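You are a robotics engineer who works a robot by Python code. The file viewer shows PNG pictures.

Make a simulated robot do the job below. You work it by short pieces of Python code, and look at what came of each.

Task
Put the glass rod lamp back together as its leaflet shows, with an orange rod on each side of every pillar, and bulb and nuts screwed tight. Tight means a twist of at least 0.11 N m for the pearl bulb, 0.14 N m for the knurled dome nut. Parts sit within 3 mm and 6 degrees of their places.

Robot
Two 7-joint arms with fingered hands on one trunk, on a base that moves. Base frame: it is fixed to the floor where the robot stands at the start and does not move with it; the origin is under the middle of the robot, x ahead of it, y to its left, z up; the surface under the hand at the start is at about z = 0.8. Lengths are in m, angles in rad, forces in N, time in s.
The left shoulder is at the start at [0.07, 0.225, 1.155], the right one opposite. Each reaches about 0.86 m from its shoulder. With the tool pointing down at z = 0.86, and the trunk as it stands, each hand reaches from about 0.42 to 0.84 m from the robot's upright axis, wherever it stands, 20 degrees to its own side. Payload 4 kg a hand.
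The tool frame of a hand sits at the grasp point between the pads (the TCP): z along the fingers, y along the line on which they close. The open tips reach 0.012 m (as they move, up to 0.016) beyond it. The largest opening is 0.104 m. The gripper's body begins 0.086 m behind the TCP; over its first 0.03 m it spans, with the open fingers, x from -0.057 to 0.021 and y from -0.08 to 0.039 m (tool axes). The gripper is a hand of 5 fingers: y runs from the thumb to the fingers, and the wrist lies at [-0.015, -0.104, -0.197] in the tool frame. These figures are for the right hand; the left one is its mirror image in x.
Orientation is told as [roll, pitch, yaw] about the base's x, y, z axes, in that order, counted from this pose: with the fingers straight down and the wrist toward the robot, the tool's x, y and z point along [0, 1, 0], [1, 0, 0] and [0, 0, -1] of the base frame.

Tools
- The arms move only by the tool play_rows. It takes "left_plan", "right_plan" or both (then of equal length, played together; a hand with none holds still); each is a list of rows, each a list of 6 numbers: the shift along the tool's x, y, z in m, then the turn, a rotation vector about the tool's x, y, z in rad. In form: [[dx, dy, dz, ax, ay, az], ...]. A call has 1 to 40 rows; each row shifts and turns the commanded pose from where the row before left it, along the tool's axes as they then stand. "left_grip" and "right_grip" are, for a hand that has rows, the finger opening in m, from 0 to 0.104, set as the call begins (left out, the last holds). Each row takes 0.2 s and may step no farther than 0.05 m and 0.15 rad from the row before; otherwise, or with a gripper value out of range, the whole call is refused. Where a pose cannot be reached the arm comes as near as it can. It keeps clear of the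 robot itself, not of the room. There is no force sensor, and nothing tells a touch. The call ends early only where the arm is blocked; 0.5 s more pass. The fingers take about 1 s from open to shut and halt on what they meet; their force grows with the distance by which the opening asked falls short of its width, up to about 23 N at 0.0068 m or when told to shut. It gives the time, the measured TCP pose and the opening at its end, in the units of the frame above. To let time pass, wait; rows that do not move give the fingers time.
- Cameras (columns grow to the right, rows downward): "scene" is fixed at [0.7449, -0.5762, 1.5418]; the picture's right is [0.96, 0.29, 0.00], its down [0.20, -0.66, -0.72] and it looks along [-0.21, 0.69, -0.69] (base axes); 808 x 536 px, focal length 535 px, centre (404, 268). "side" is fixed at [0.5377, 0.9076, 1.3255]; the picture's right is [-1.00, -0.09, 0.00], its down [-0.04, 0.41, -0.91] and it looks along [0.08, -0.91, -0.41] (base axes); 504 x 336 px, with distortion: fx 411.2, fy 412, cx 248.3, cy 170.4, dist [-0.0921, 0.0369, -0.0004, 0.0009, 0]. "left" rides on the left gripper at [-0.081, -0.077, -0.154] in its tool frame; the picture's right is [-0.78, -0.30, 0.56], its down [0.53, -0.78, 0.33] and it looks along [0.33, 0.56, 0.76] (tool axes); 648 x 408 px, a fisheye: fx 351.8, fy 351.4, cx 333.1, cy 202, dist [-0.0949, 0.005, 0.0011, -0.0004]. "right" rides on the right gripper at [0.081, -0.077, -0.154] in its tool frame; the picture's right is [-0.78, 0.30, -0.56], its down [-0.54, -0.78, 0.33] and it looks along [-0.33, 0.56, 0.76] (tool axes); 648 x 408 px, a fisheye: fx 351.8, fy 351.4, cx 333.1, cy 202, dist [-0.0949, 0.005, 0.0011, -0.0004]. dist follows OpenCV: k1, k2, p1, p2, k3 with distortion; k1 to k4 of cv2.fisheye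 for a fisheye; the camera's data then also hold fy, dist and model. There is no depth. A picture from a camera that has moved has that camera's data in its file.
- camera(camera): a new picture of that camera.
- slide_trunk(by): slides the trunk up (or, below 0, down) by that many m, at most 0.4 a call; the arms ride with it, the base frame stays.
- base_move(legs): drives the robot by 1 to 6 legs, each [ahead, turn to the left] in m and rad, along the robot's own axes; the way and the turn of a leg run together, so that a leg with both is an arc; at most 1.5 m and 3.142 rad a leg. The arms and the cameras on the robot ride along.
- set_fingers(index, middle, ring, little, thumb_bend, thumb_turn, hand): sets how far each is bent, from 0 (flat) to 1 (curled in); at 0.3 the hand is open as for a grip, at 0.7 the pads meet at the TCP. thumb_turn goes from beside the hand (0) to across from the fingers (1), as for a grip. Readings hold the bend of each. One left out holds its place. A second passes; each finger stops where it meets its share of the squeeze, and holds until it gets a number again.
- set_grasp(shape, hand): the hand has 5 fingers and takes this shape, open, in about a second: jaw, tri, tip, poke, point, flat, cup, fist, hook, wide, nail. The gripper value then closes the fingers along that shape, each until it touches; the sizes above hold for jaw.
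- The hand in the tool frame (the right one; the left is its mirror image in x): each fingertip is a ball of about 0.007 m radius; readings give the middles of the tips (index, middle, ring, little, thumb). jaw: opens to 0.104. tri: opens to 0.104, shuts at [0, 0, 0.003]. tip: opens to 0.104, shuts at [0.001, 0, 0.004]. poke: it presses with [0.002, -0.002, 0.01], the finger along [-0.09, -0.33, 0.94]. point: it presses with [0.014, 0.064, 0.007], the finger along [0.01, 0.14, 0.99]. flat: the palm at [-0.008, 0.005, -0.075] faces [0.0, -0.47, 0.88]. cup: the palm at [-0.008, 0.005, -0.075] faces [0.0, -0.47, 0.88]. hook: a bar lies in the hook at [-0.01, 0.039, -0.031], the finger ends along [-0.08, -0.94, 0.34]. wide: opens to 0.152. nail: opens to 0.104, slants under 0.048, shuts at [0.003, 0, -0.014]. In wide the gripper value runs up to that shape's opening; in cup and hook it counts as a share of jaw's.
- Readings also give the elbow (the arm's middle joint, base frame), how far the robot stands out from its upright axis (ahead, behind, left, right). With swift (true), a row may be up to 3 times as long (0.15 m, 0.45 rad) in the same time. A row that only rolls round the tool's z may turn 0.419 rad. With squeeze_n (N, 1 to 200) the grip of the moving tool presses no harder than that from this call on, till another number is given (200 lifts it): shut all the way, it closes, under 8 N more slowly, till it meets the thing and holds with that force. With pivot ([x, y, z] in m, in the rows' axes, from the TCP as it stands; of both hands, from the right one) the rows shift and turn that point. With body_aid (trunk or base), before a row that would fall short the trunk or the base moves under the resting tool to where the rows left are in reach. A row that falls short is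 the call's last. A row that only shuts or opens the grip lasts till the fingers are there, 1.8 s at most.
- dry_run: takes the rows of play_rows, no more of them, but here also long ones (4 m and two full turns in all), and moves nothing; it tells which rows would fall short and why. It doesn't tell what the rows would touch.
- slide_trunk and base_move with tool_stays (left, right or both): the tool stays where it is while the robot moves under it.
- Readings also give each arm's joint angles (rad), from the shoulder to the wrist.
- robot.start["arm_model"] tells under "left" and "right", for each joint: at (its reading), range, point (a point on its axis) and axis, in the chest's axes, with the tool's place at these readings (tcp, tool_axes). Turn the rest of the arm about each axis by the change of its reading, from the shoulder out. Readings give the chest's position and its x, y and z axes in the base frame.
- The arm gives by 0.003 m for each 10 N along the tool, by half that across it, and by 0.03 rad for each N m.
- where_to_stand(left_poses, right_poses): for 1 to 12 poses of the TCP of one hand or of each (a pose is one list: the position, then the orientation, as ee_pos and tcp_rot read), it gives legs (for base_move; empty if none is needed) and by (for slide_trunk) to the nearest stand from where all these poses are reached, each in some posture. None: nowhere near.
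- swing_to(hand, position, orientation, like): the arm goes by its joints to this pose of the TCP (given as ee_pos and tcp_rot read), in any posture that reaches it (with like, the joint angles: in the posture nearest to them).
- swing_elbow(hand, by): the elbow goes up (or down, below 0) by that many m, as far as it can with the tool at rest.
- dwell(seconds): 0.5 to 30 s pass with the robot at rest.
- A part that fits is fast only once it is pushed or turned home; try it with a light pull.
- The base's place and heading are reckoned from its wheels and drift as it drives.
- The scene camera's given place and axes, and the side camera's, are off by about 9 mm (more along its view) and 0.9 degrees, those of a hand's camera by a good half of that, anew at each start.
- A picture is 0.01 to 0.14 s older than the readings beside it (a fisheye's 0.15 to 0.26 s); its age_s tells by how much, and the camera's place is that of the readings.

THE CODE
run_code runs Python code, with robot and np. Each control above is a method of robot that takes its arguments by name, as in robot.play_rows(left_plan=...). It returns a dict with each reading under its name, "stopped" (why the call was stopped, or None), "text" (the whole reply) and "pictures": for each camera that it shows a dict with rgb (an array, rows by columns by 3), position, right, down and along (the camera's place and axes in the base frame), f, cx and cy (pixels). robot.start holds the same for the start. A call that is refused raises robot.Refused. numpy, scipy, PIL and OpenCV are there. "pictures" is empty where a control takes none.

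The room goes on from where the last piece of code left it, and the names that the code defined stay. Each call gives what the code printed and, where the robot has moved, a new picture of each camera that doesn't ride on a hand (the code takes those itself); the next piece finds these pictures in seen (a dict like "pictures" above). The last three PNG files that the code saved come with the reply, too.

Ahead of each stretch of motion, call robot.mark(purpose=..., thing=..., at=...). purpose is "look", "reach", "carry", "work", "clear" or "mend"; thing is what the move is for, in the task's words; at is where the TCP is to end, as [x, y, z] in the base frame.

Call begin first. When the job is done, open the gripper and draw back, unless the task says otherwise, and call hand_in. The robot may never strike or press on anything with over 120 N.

Request:
begin()

```text
The code runs in /workdir/runs/start0.
clock: 0.0
left_ee_pos: [0.5668, 0.2104, 1.1343]
left_tcp_rot: [0.001, 0.001, 0.002]
left_gripper_width: 0.1035
left_shape: jaw
left_bend: [0.3, 0.3, 0.3, 0.3, 0.3, 0.97]
left_fingertips: [[-0.0052, 0.058, 0.0032], [0.0111, 0.0592, 0.0039], [0.0284, 0.0599, 0.0001], [0.0432, 0.0569, -0.0191], [0.0004, -0.0589, 0.0023]]
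left_joint angles: [1.37, 0.637, -0.689, 1.796, 0.96, -1.936, 0.74]
left_elbow: [0.3421, 0.4113, 1.1157]
right_ee_pos: [0.468, -0.2003, 1.1142]
right_tcp_rot: [0.0, 0.001, -0.001]
right_gripper_width: 0.1034
right_shape: jaw
right_bend: [0.3, 0.3, 0.3, 0.3, 0.3, 0.97]
right_fingertips: [[0.0051, 0.0583, 0.002], [-0.0109, 0.0591, 0.0041], [-0.027, 0.0594, -0.0001], [-0.0428, 0.0573, -0.0187], [0.0009, -0.0598, 0.0013]]
right_joint angles: [1.541, 0.911, -0.955, 2.178, 1.269, -1.833, 1.101]
right_elbow: [0.2847, -0.4748, 1.1595]
trunk travel left (down, up): [-0.65, 0.29]
robot x, y, heading: [0.002, 0.0017, -0.001]
stands out: [0.643, 0.27, 0.492, 0.551]
chest position: [0.0006, -0.0012, 1.1546]
chest axes: [[1.0, 0.0, -0.0002], [0.0, 1.0, 0.0], [0.0002, 0.0, 1.0]]
at 0 s; pictures: scene, side
```

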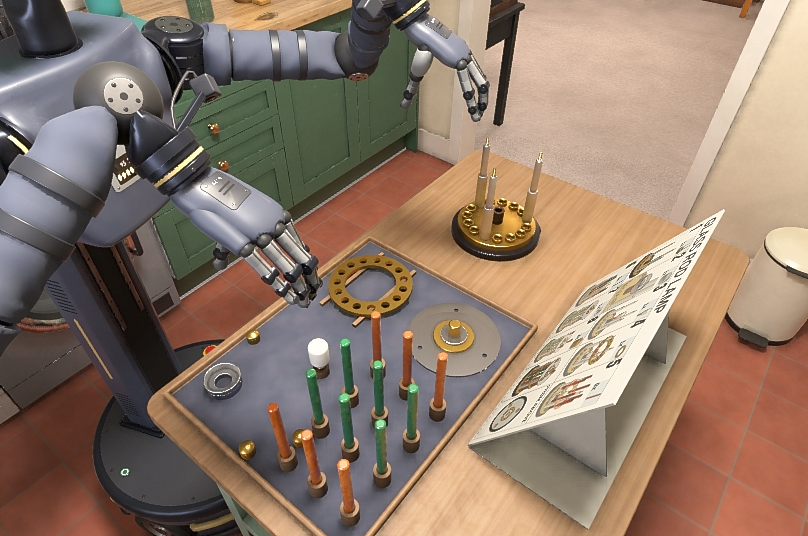

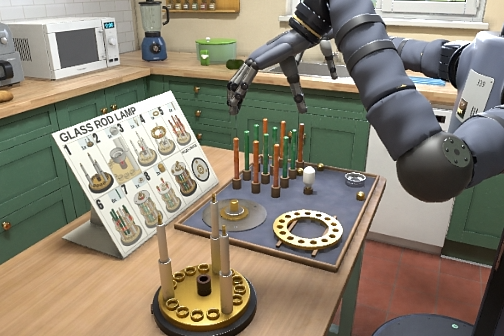

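```python
from PIL import Image
import cv2, os
print(os.getcwd())
print(robot.start.keys())
P={}
for c in ['scene','side','left','right']:
    r=robot.camera(camera=c)
    p=r['pictures'][c]
    P[c]=p
    print(c,{k:(v if k!='rgb' else v.shape) for k,v in p.items()})
    Image.fromarray(p['rgb']).save(f'{c}0.png')
print(robot.start['arm_model'])
for c in ['left','right']:
    im=Image.fromarray(P[c]['rgb']); im.resize((im.width*2,im.height*2),Image.LANCZOS).save(f'{c}0x2.png')
```

```text
/workdir/runs/start0
dict_keys(['stopped', 'text', 'clock', 'left_ee_pos', 'left_tcp_rot', 'left_gripper_width', 'left_shape', 'left_bend', 'left_fingertips', 'left_joint angles', 'left_elbow', 'right_ee_pos', 'right_tcp_rot', 'right_gripper_width', 'right_shape', 'right_bend', 'right_fingertips', 'right_joint angles', 'right_elbow', 'trunk travel left (down, up)', 'robot x, y, heading', 'stands out', 'chest position', 'chest axes', 'pictures', 'arm_model'])
scene {'position': array([ 0.7449, -0.5762,  1.5418]), 'right': array([0.9579, 0.287 , 0.    ]), 'down': array([ 0.1981, -0.661 , -0.7238]), 'along': array([-0.2078,  0.6933, -0.69  ]), 'f': 535.1, 'cx': 404.0, 'cy': 268.0, 'age_s': 0.048, 'rgb': (536, 808, 3)}
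side {'position': array([0.5377, 0.9076, 1.3255]), 'right': array([-0.996 , -0.0895,  0.    ]), 'down': array([-0.0364,  0.4053, -0.9135]), 'along': array([ 0.0817, -0.9098, -0.4069]), 'f': 411.2, 'cx': 248.3, 'cy': 170.4, 'fy': 412.0, 'dist': array([-0.0921,  0.0369, -0.0004,  0.0009,  0.    ]), 'model': 'radial', 'age_s': 0.025, 'rgb': (336, 504, 3)}
left {'position': array([0.4886, 0.13  , 1.2886]), 'right': array([-0.2968, -0.7757, -0.557 ]), 'down': array([-0.7764,  0.5356, -0.3322]), 'along': array([ 0.556 ,  0.3338, -0.7612]), 'f': 351.8, 'cx': 333.1, 'cy': 202.0, 'fy': 351.4, 'dist': array([-0.0949,  0.005 ,  0.0011, -0.0004]), 'model': 'fisheye', 'age_s': 0.242, 'rgb': (408, 648, 3)}
right {'position': array([ 0.39  , -0.1194,  1.2694]), 'right': array([ 0.2952, -0.7767,  0.5564]), 'down': array([-0.7782, -0.5334, -0.3315]), 'along': array([ 0.5543, -0.3351, -0.7618]), 'f': 351.8, 'cx': 333.1, 'cy': 202.0, 'fy': 351.4, 'dist': array([-0.0949,  0.005 ,  0.0011, -0.0004]), 'model': 'fisheye', 'age_s': 0.211, 'rgb': (408, 648, 3)}
{'left': {'at': [1.37043, 0.63739, -0.68871, 1.79542, 0.96028, -1.93574, 0.74089], 'range': [[-1.15192, 2.96706], [-0.40143, 2.56563], [-2.56563, 2.56563], [0.03491, 2.51327], [-2.86234, 2.86234], [-2.00713, 2.00713], [-3.00197, 3.00197]], 'point': [[0.0698, 0.155, 0.0001], [0.0698, 0.225, 0.0001], [0.1478, 0.2839, -0.0157], [0.3402, 0.4112, -0.039], [0.3911, 0.358, 0.0303], [0.4619, 0.2251, 0.1779], [0.495, 0.2251, 0.134]], 'axis': [[0.0, -1.0, 0.0], [0.1988, 0.0, 0.98], [-0.7876, -0.5951, 0.1598], [0.324, -0.6205, -0.7141], [-0.3356, 0.6304, -0.7], [-0.5389, -0.7379, -0.4062], [-0.602, 0.0001, 0.7985]], 'slides': [False, False, False, False, False, False, False], 'tcp': [0.5664, 0.2101, -0.0193], 'tool_axes': [[0.0, 1.0, -0.0001], [1.0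, 0.0, 0.0002], [0.0002, -0.0001, -1.0]]}, 'right': {'at': [1.54095, 0.91054, -0.954, 2.17782, 1.26868, -1.83294, 1.10218], 'range': [[-1.15192, 2.96706], [-0.40143, 2.56563], [-2.56563, 2.56563], [0.03491, 2.51327], [-2.86234, 2.86234], [-2.00713, 2.00713], [-3.00197, 3.00197]], 'point': [[0.0698, -0.155, 0.0001], [0.0698, -0.225, 0.0001], [0.1305, -0.3032, -0.0017], [0.2853, -0.4756, 0.0053], [0.3221, -0.3974, 0.0579], [0.3629, -0.2158, 0.1569], [0.396, -0.2159, 0.113]], 'axis': [[0.0, -1.0, 0.0], [-0.0297, 0.0, -0.9996], [0.6131, -0.7898, -0.0182], [-0.4324, -0.3548, 0.8289], [0.1934, 0.8614, 0.4696], [0.7121, -0.4525, 0.5368], [0.6018, -0.0005, -0.7986]], 'slides': [False, False, False, False, False, False, False], 'tcp': [0.4673, -0.2009, -0.0403], 'tool_axes': [[0.001, 1.0, 0.0002], [1.0, -0.001, 0.0], [0.0, 0.0002, -1.0]]}}
at 0 s; pictures: right0.png, left0x2.png, right0x2.png
```

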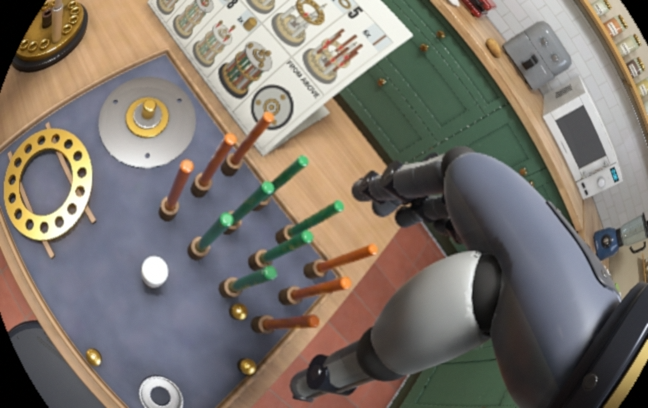

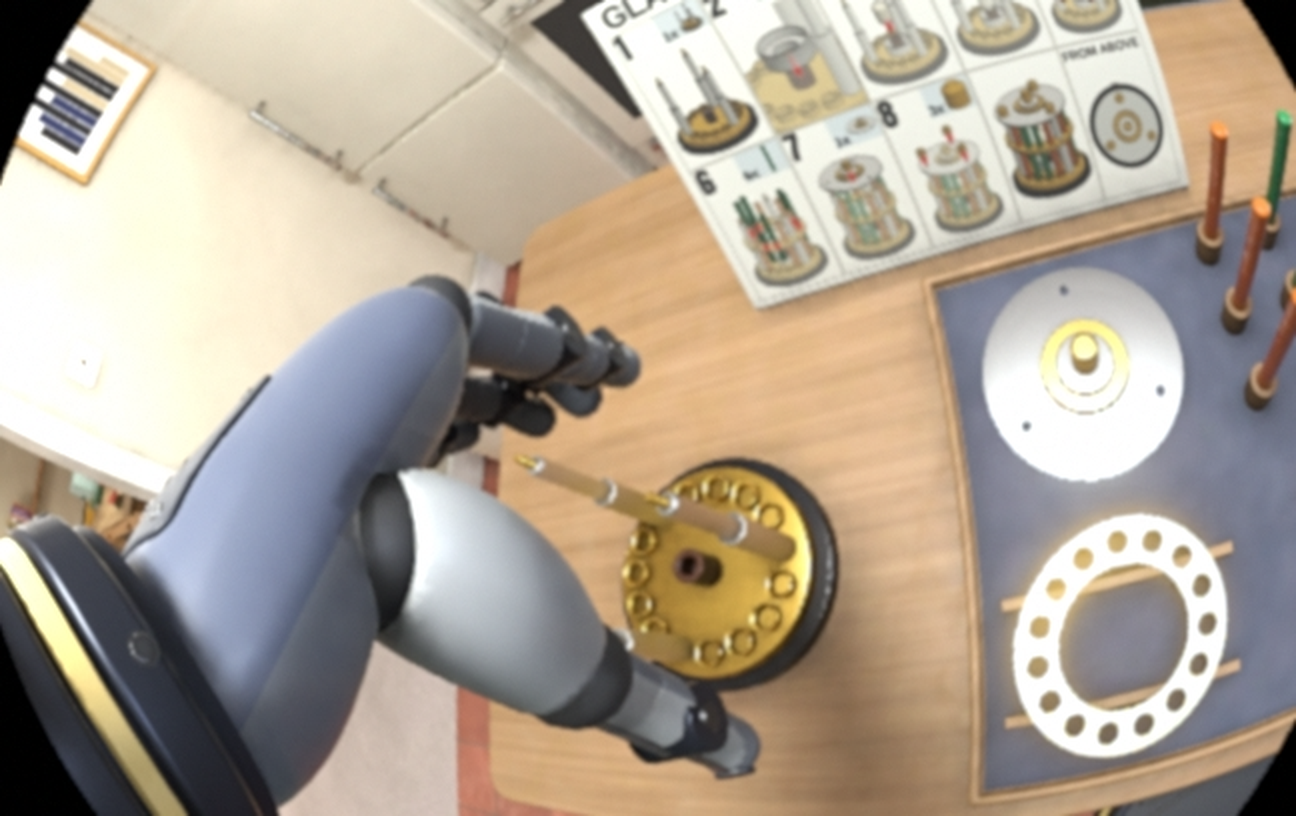

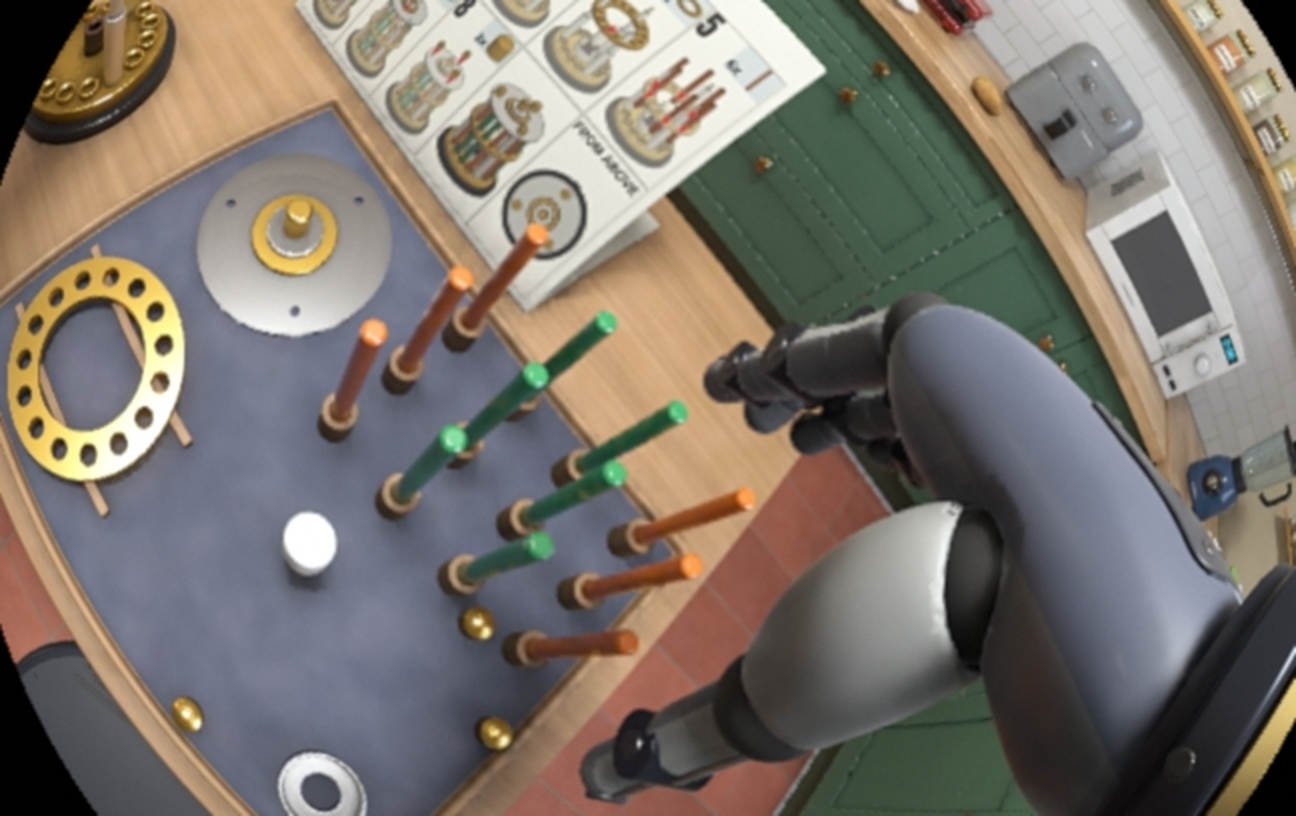

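```python
def crop(p,box,s,name):
    a=p['rgb'] if isinstance(p,dict) else p
    im=Image.fromarray(a).crop(box); im=im.resize((int(im.width*s),int(im.height*s)),Image.BICUBIC); im.save(name)
def warp(p,quad,W,H,name):
    M=cv2.getPerspectiveTransform(np.float32(quad),np.float32([[0,0],[W,0],[W,H],[0,H]]))
    o=cv2.warpPerspective(p['rgb'],M,(W,H),flags=cv2.INTER_CUBIC); Image.fromarray(o).save(name)
warp(P['scene'],[[724,209],[615,403],[470,443],[589,289]],1400,900,'a.png')
warp(P['side'],[[50,136],[169,91],[219,183],[124,257]],1400,900,'b.png')
crop(P['left'],(280,0,620,170),4.5,'c.png')
```

```text
at 0 s; pictures: a.png, b.png, c.png
```

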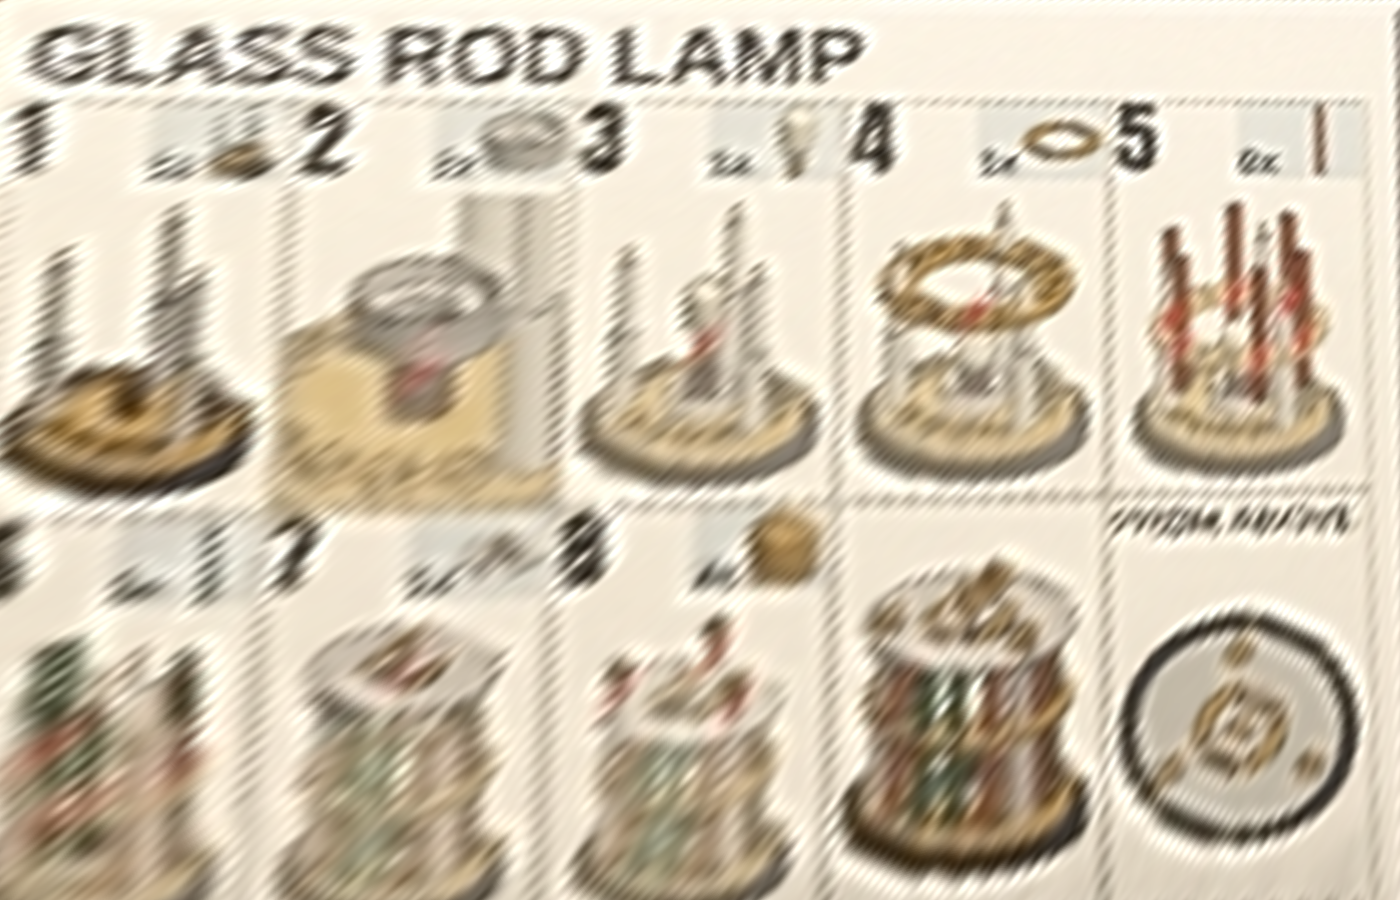

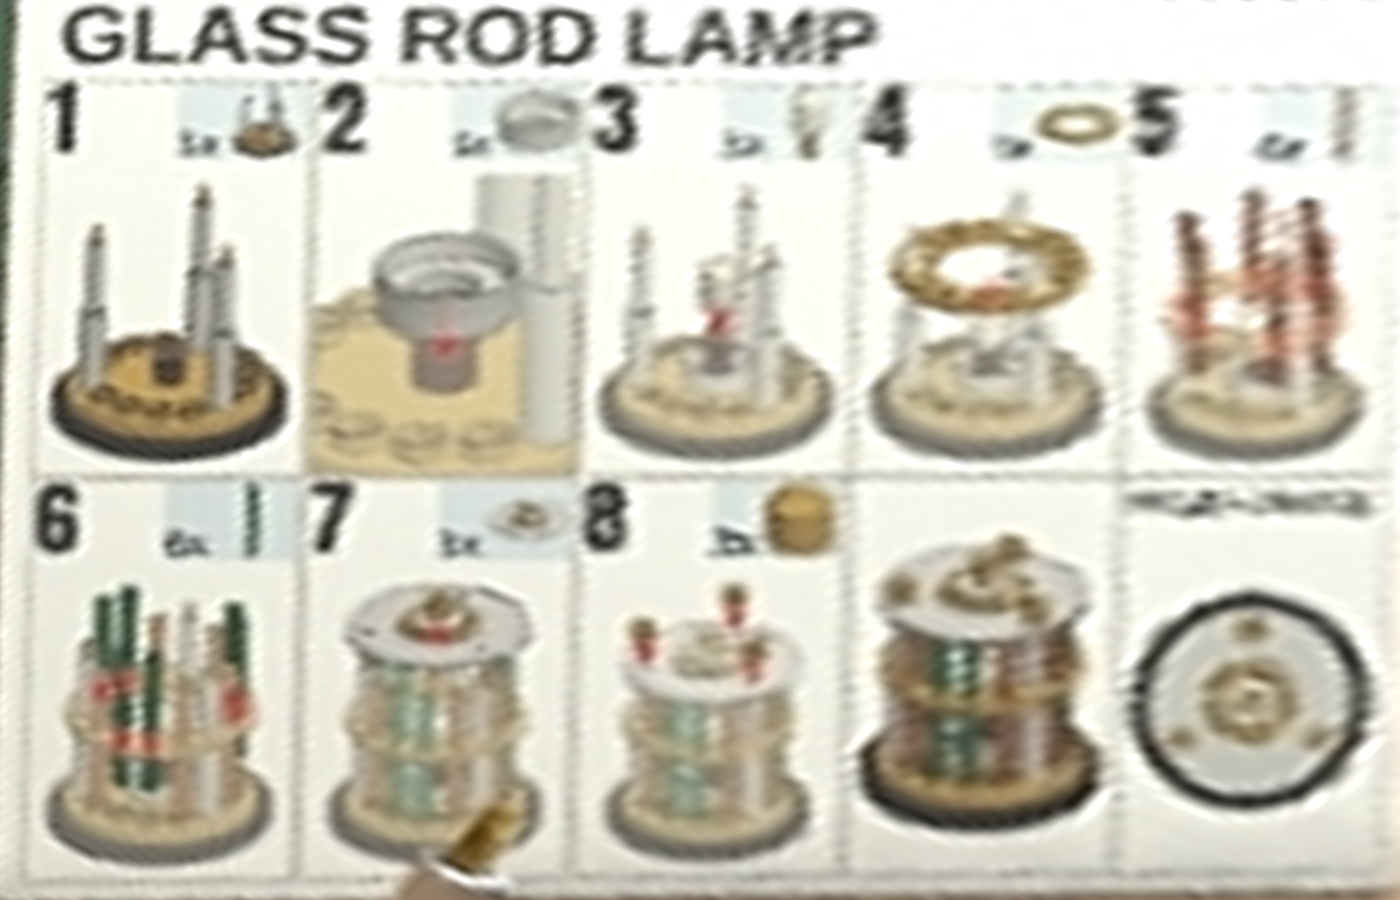

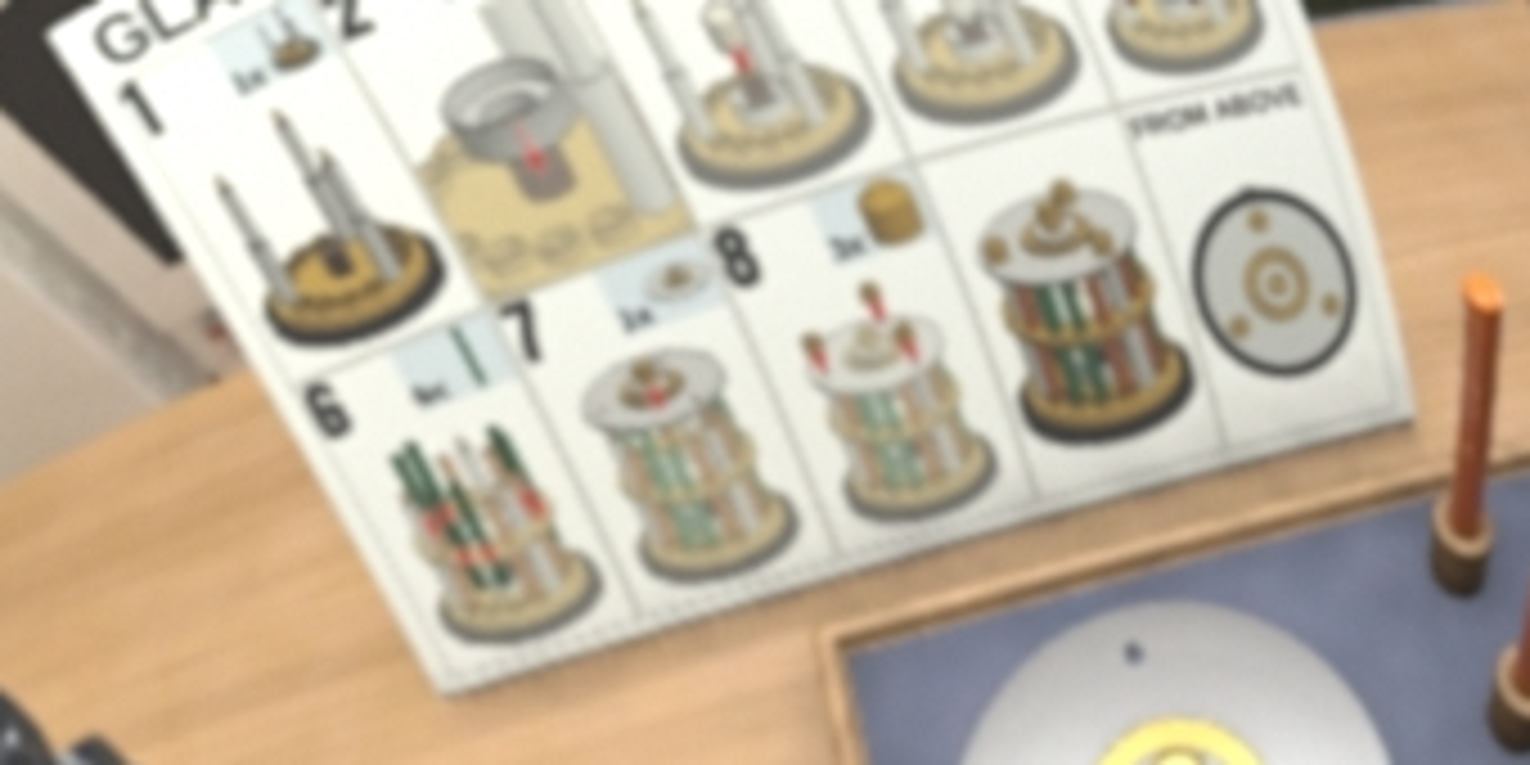

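```python
crop(P['scene'],(430,125,570,275),8,'a.png')
crop(P['scene'],(180,320,460,536),5,'b.png')
crop(P['scene'],(300,235,520,400),6,'c.png')
```

```text
at 0 s; pictures: a.png, b.png, c.png
```

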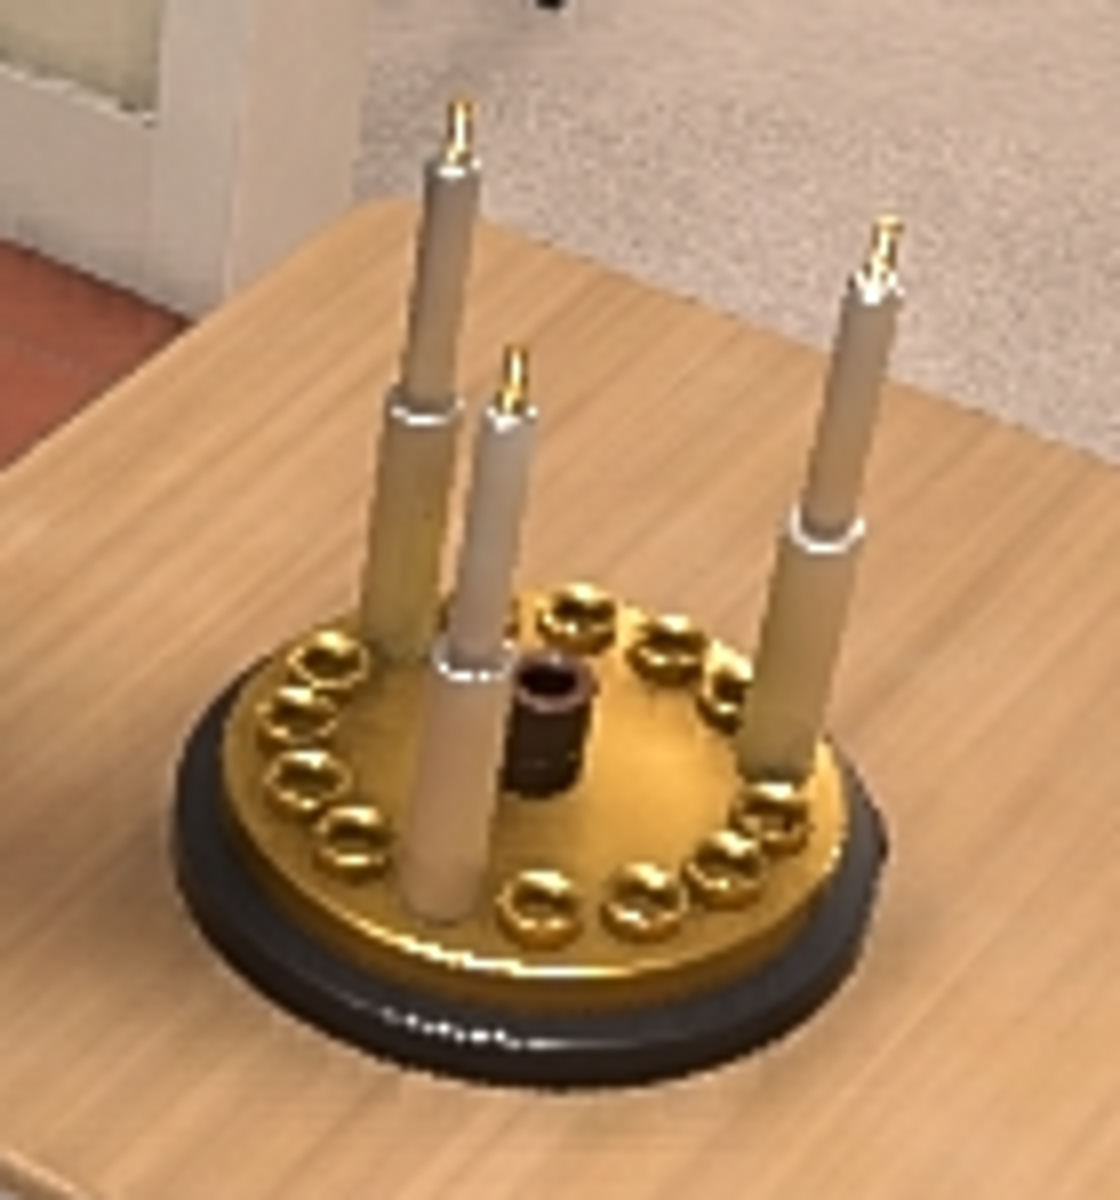

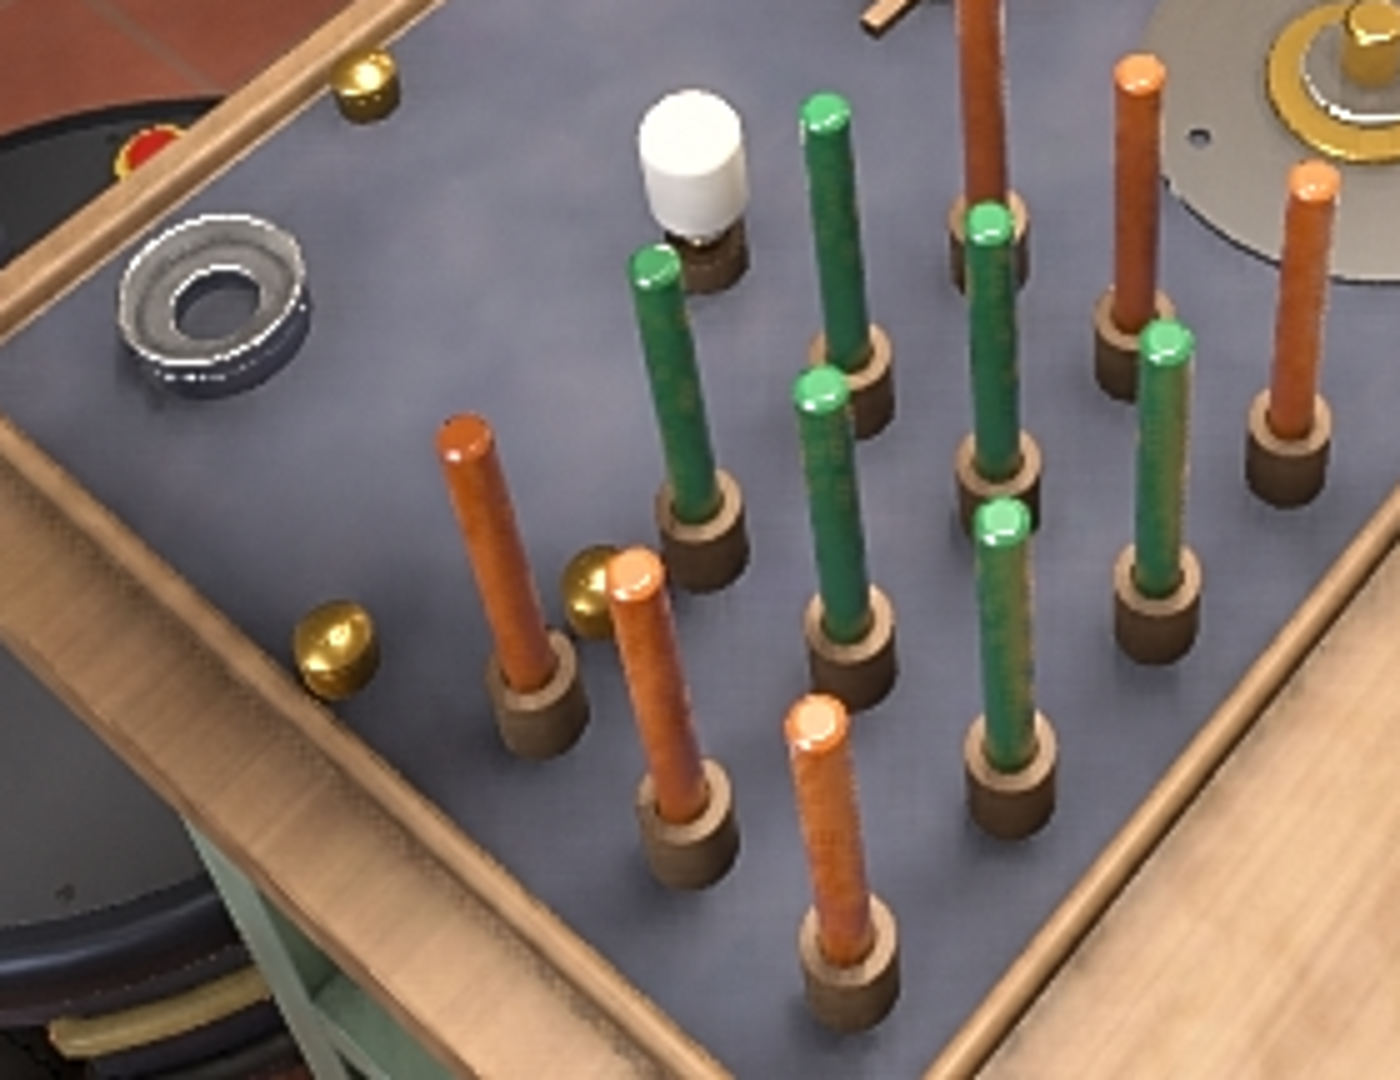

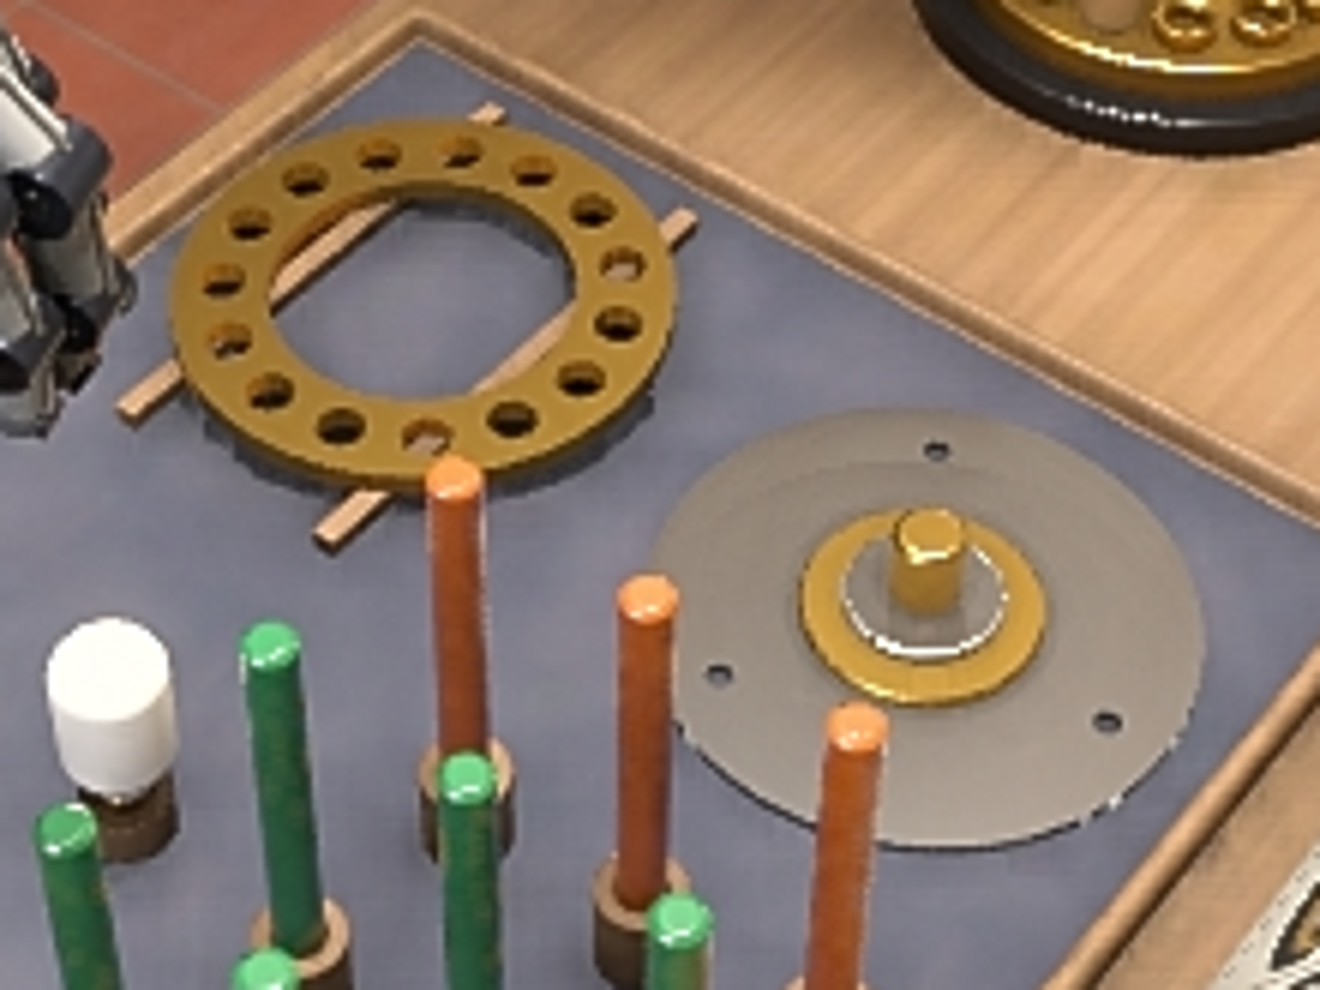

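```python
crop(P['side'],(135,185,275,336),8,'a.png')
crop(P['side'],(190,105,390,270),7,'b.png')
crop(P['left'],(240,200,440,380),7,'c.png')
```

```text
at 0 s; pictures: a.png, b.png, c.png
```

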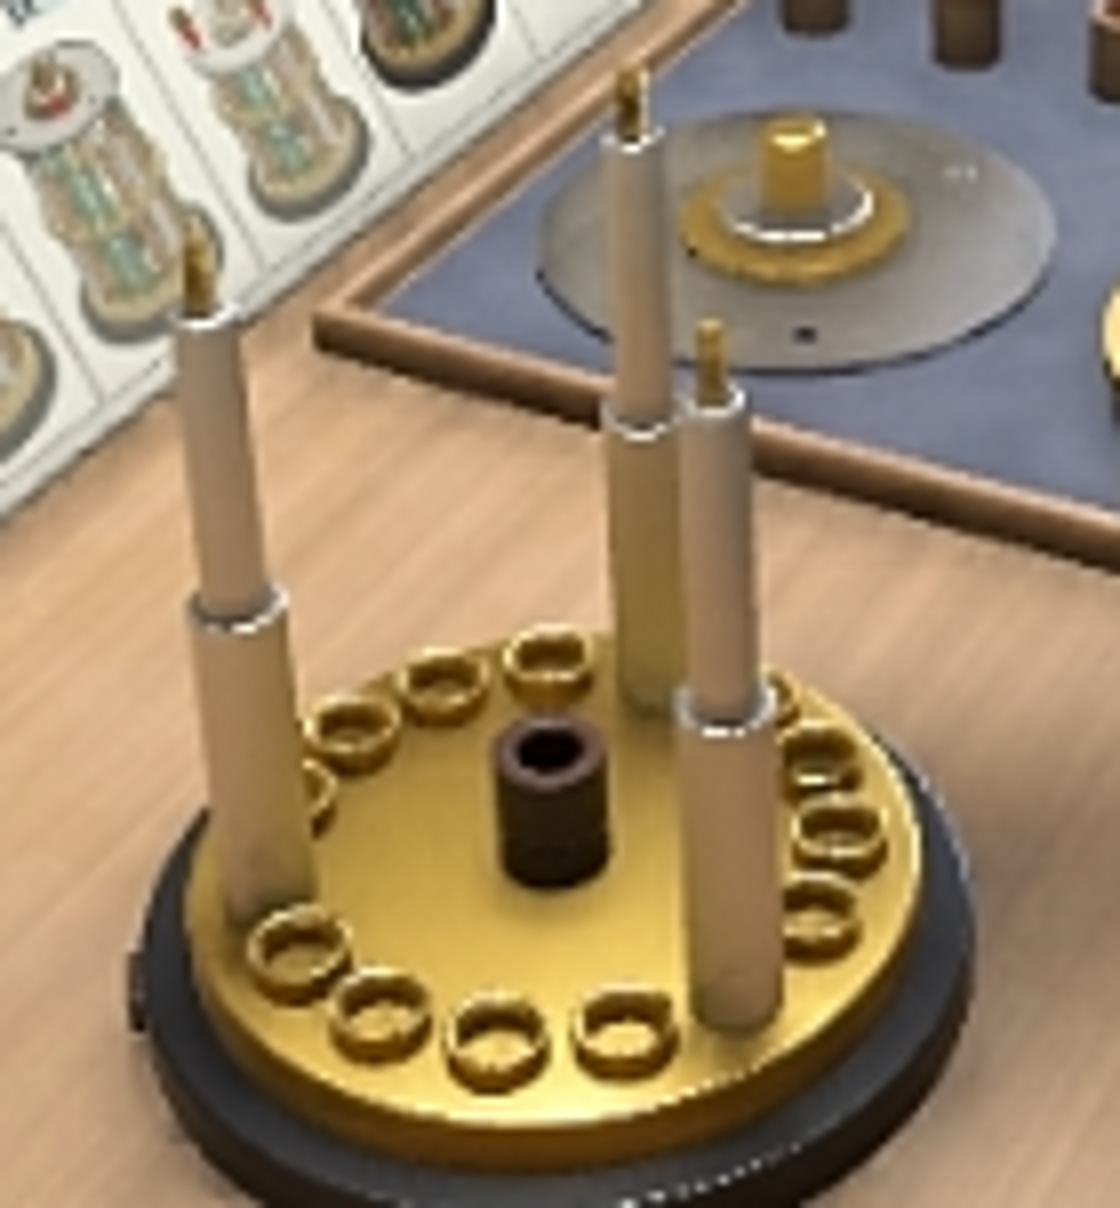

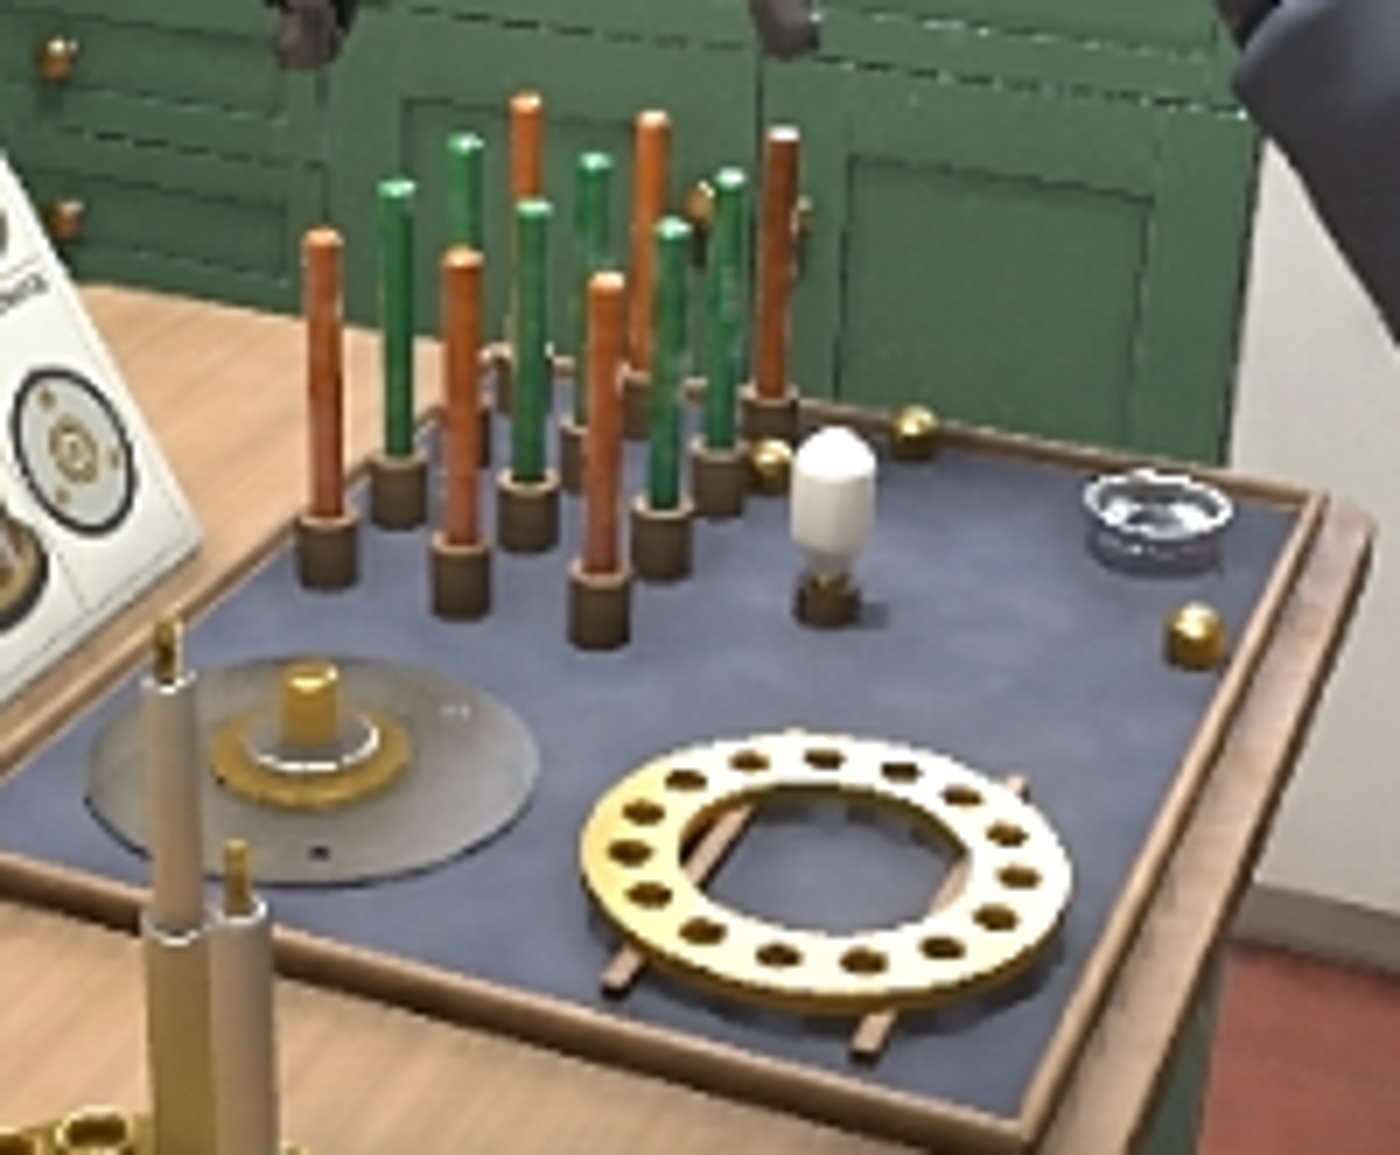

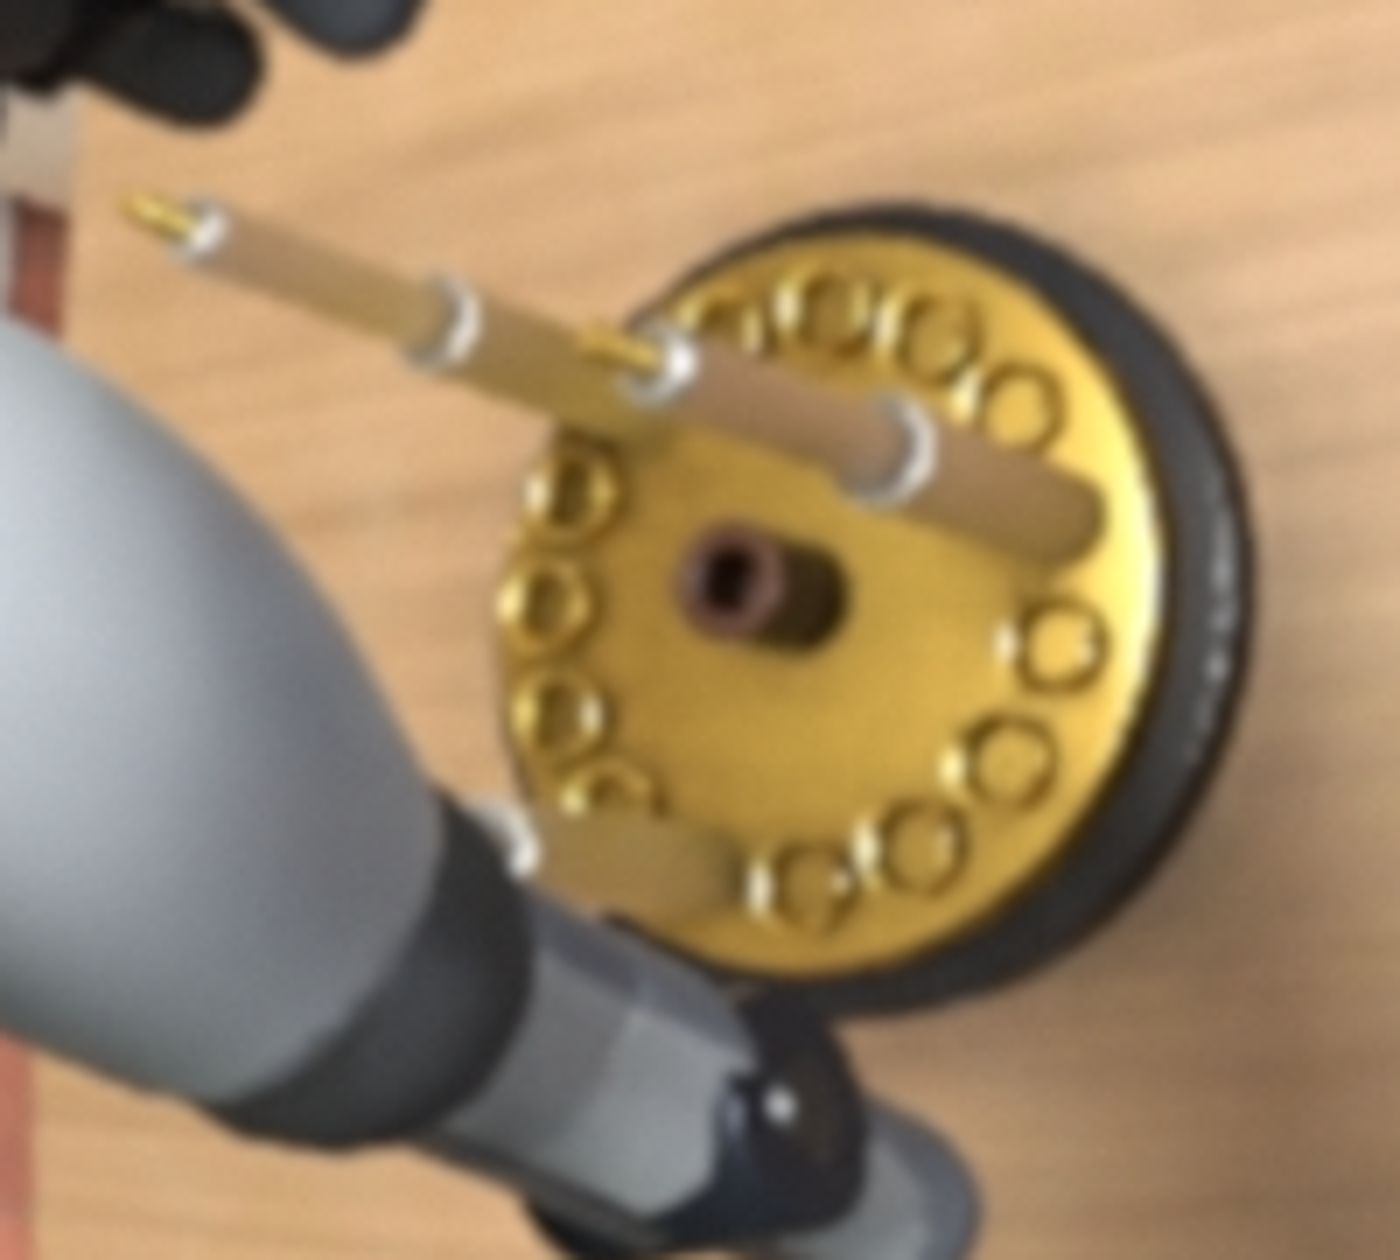

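```python
crop(P['right'],(130,90,400,408),4.5,'a.png')
crop(P['right'],(0,0,220,270),5,'b.png')
crop(P['left'],(450,40,648,408),4,'c.png')
```

```text
at 0 s; pictures: a.png, b.png, c.png
```

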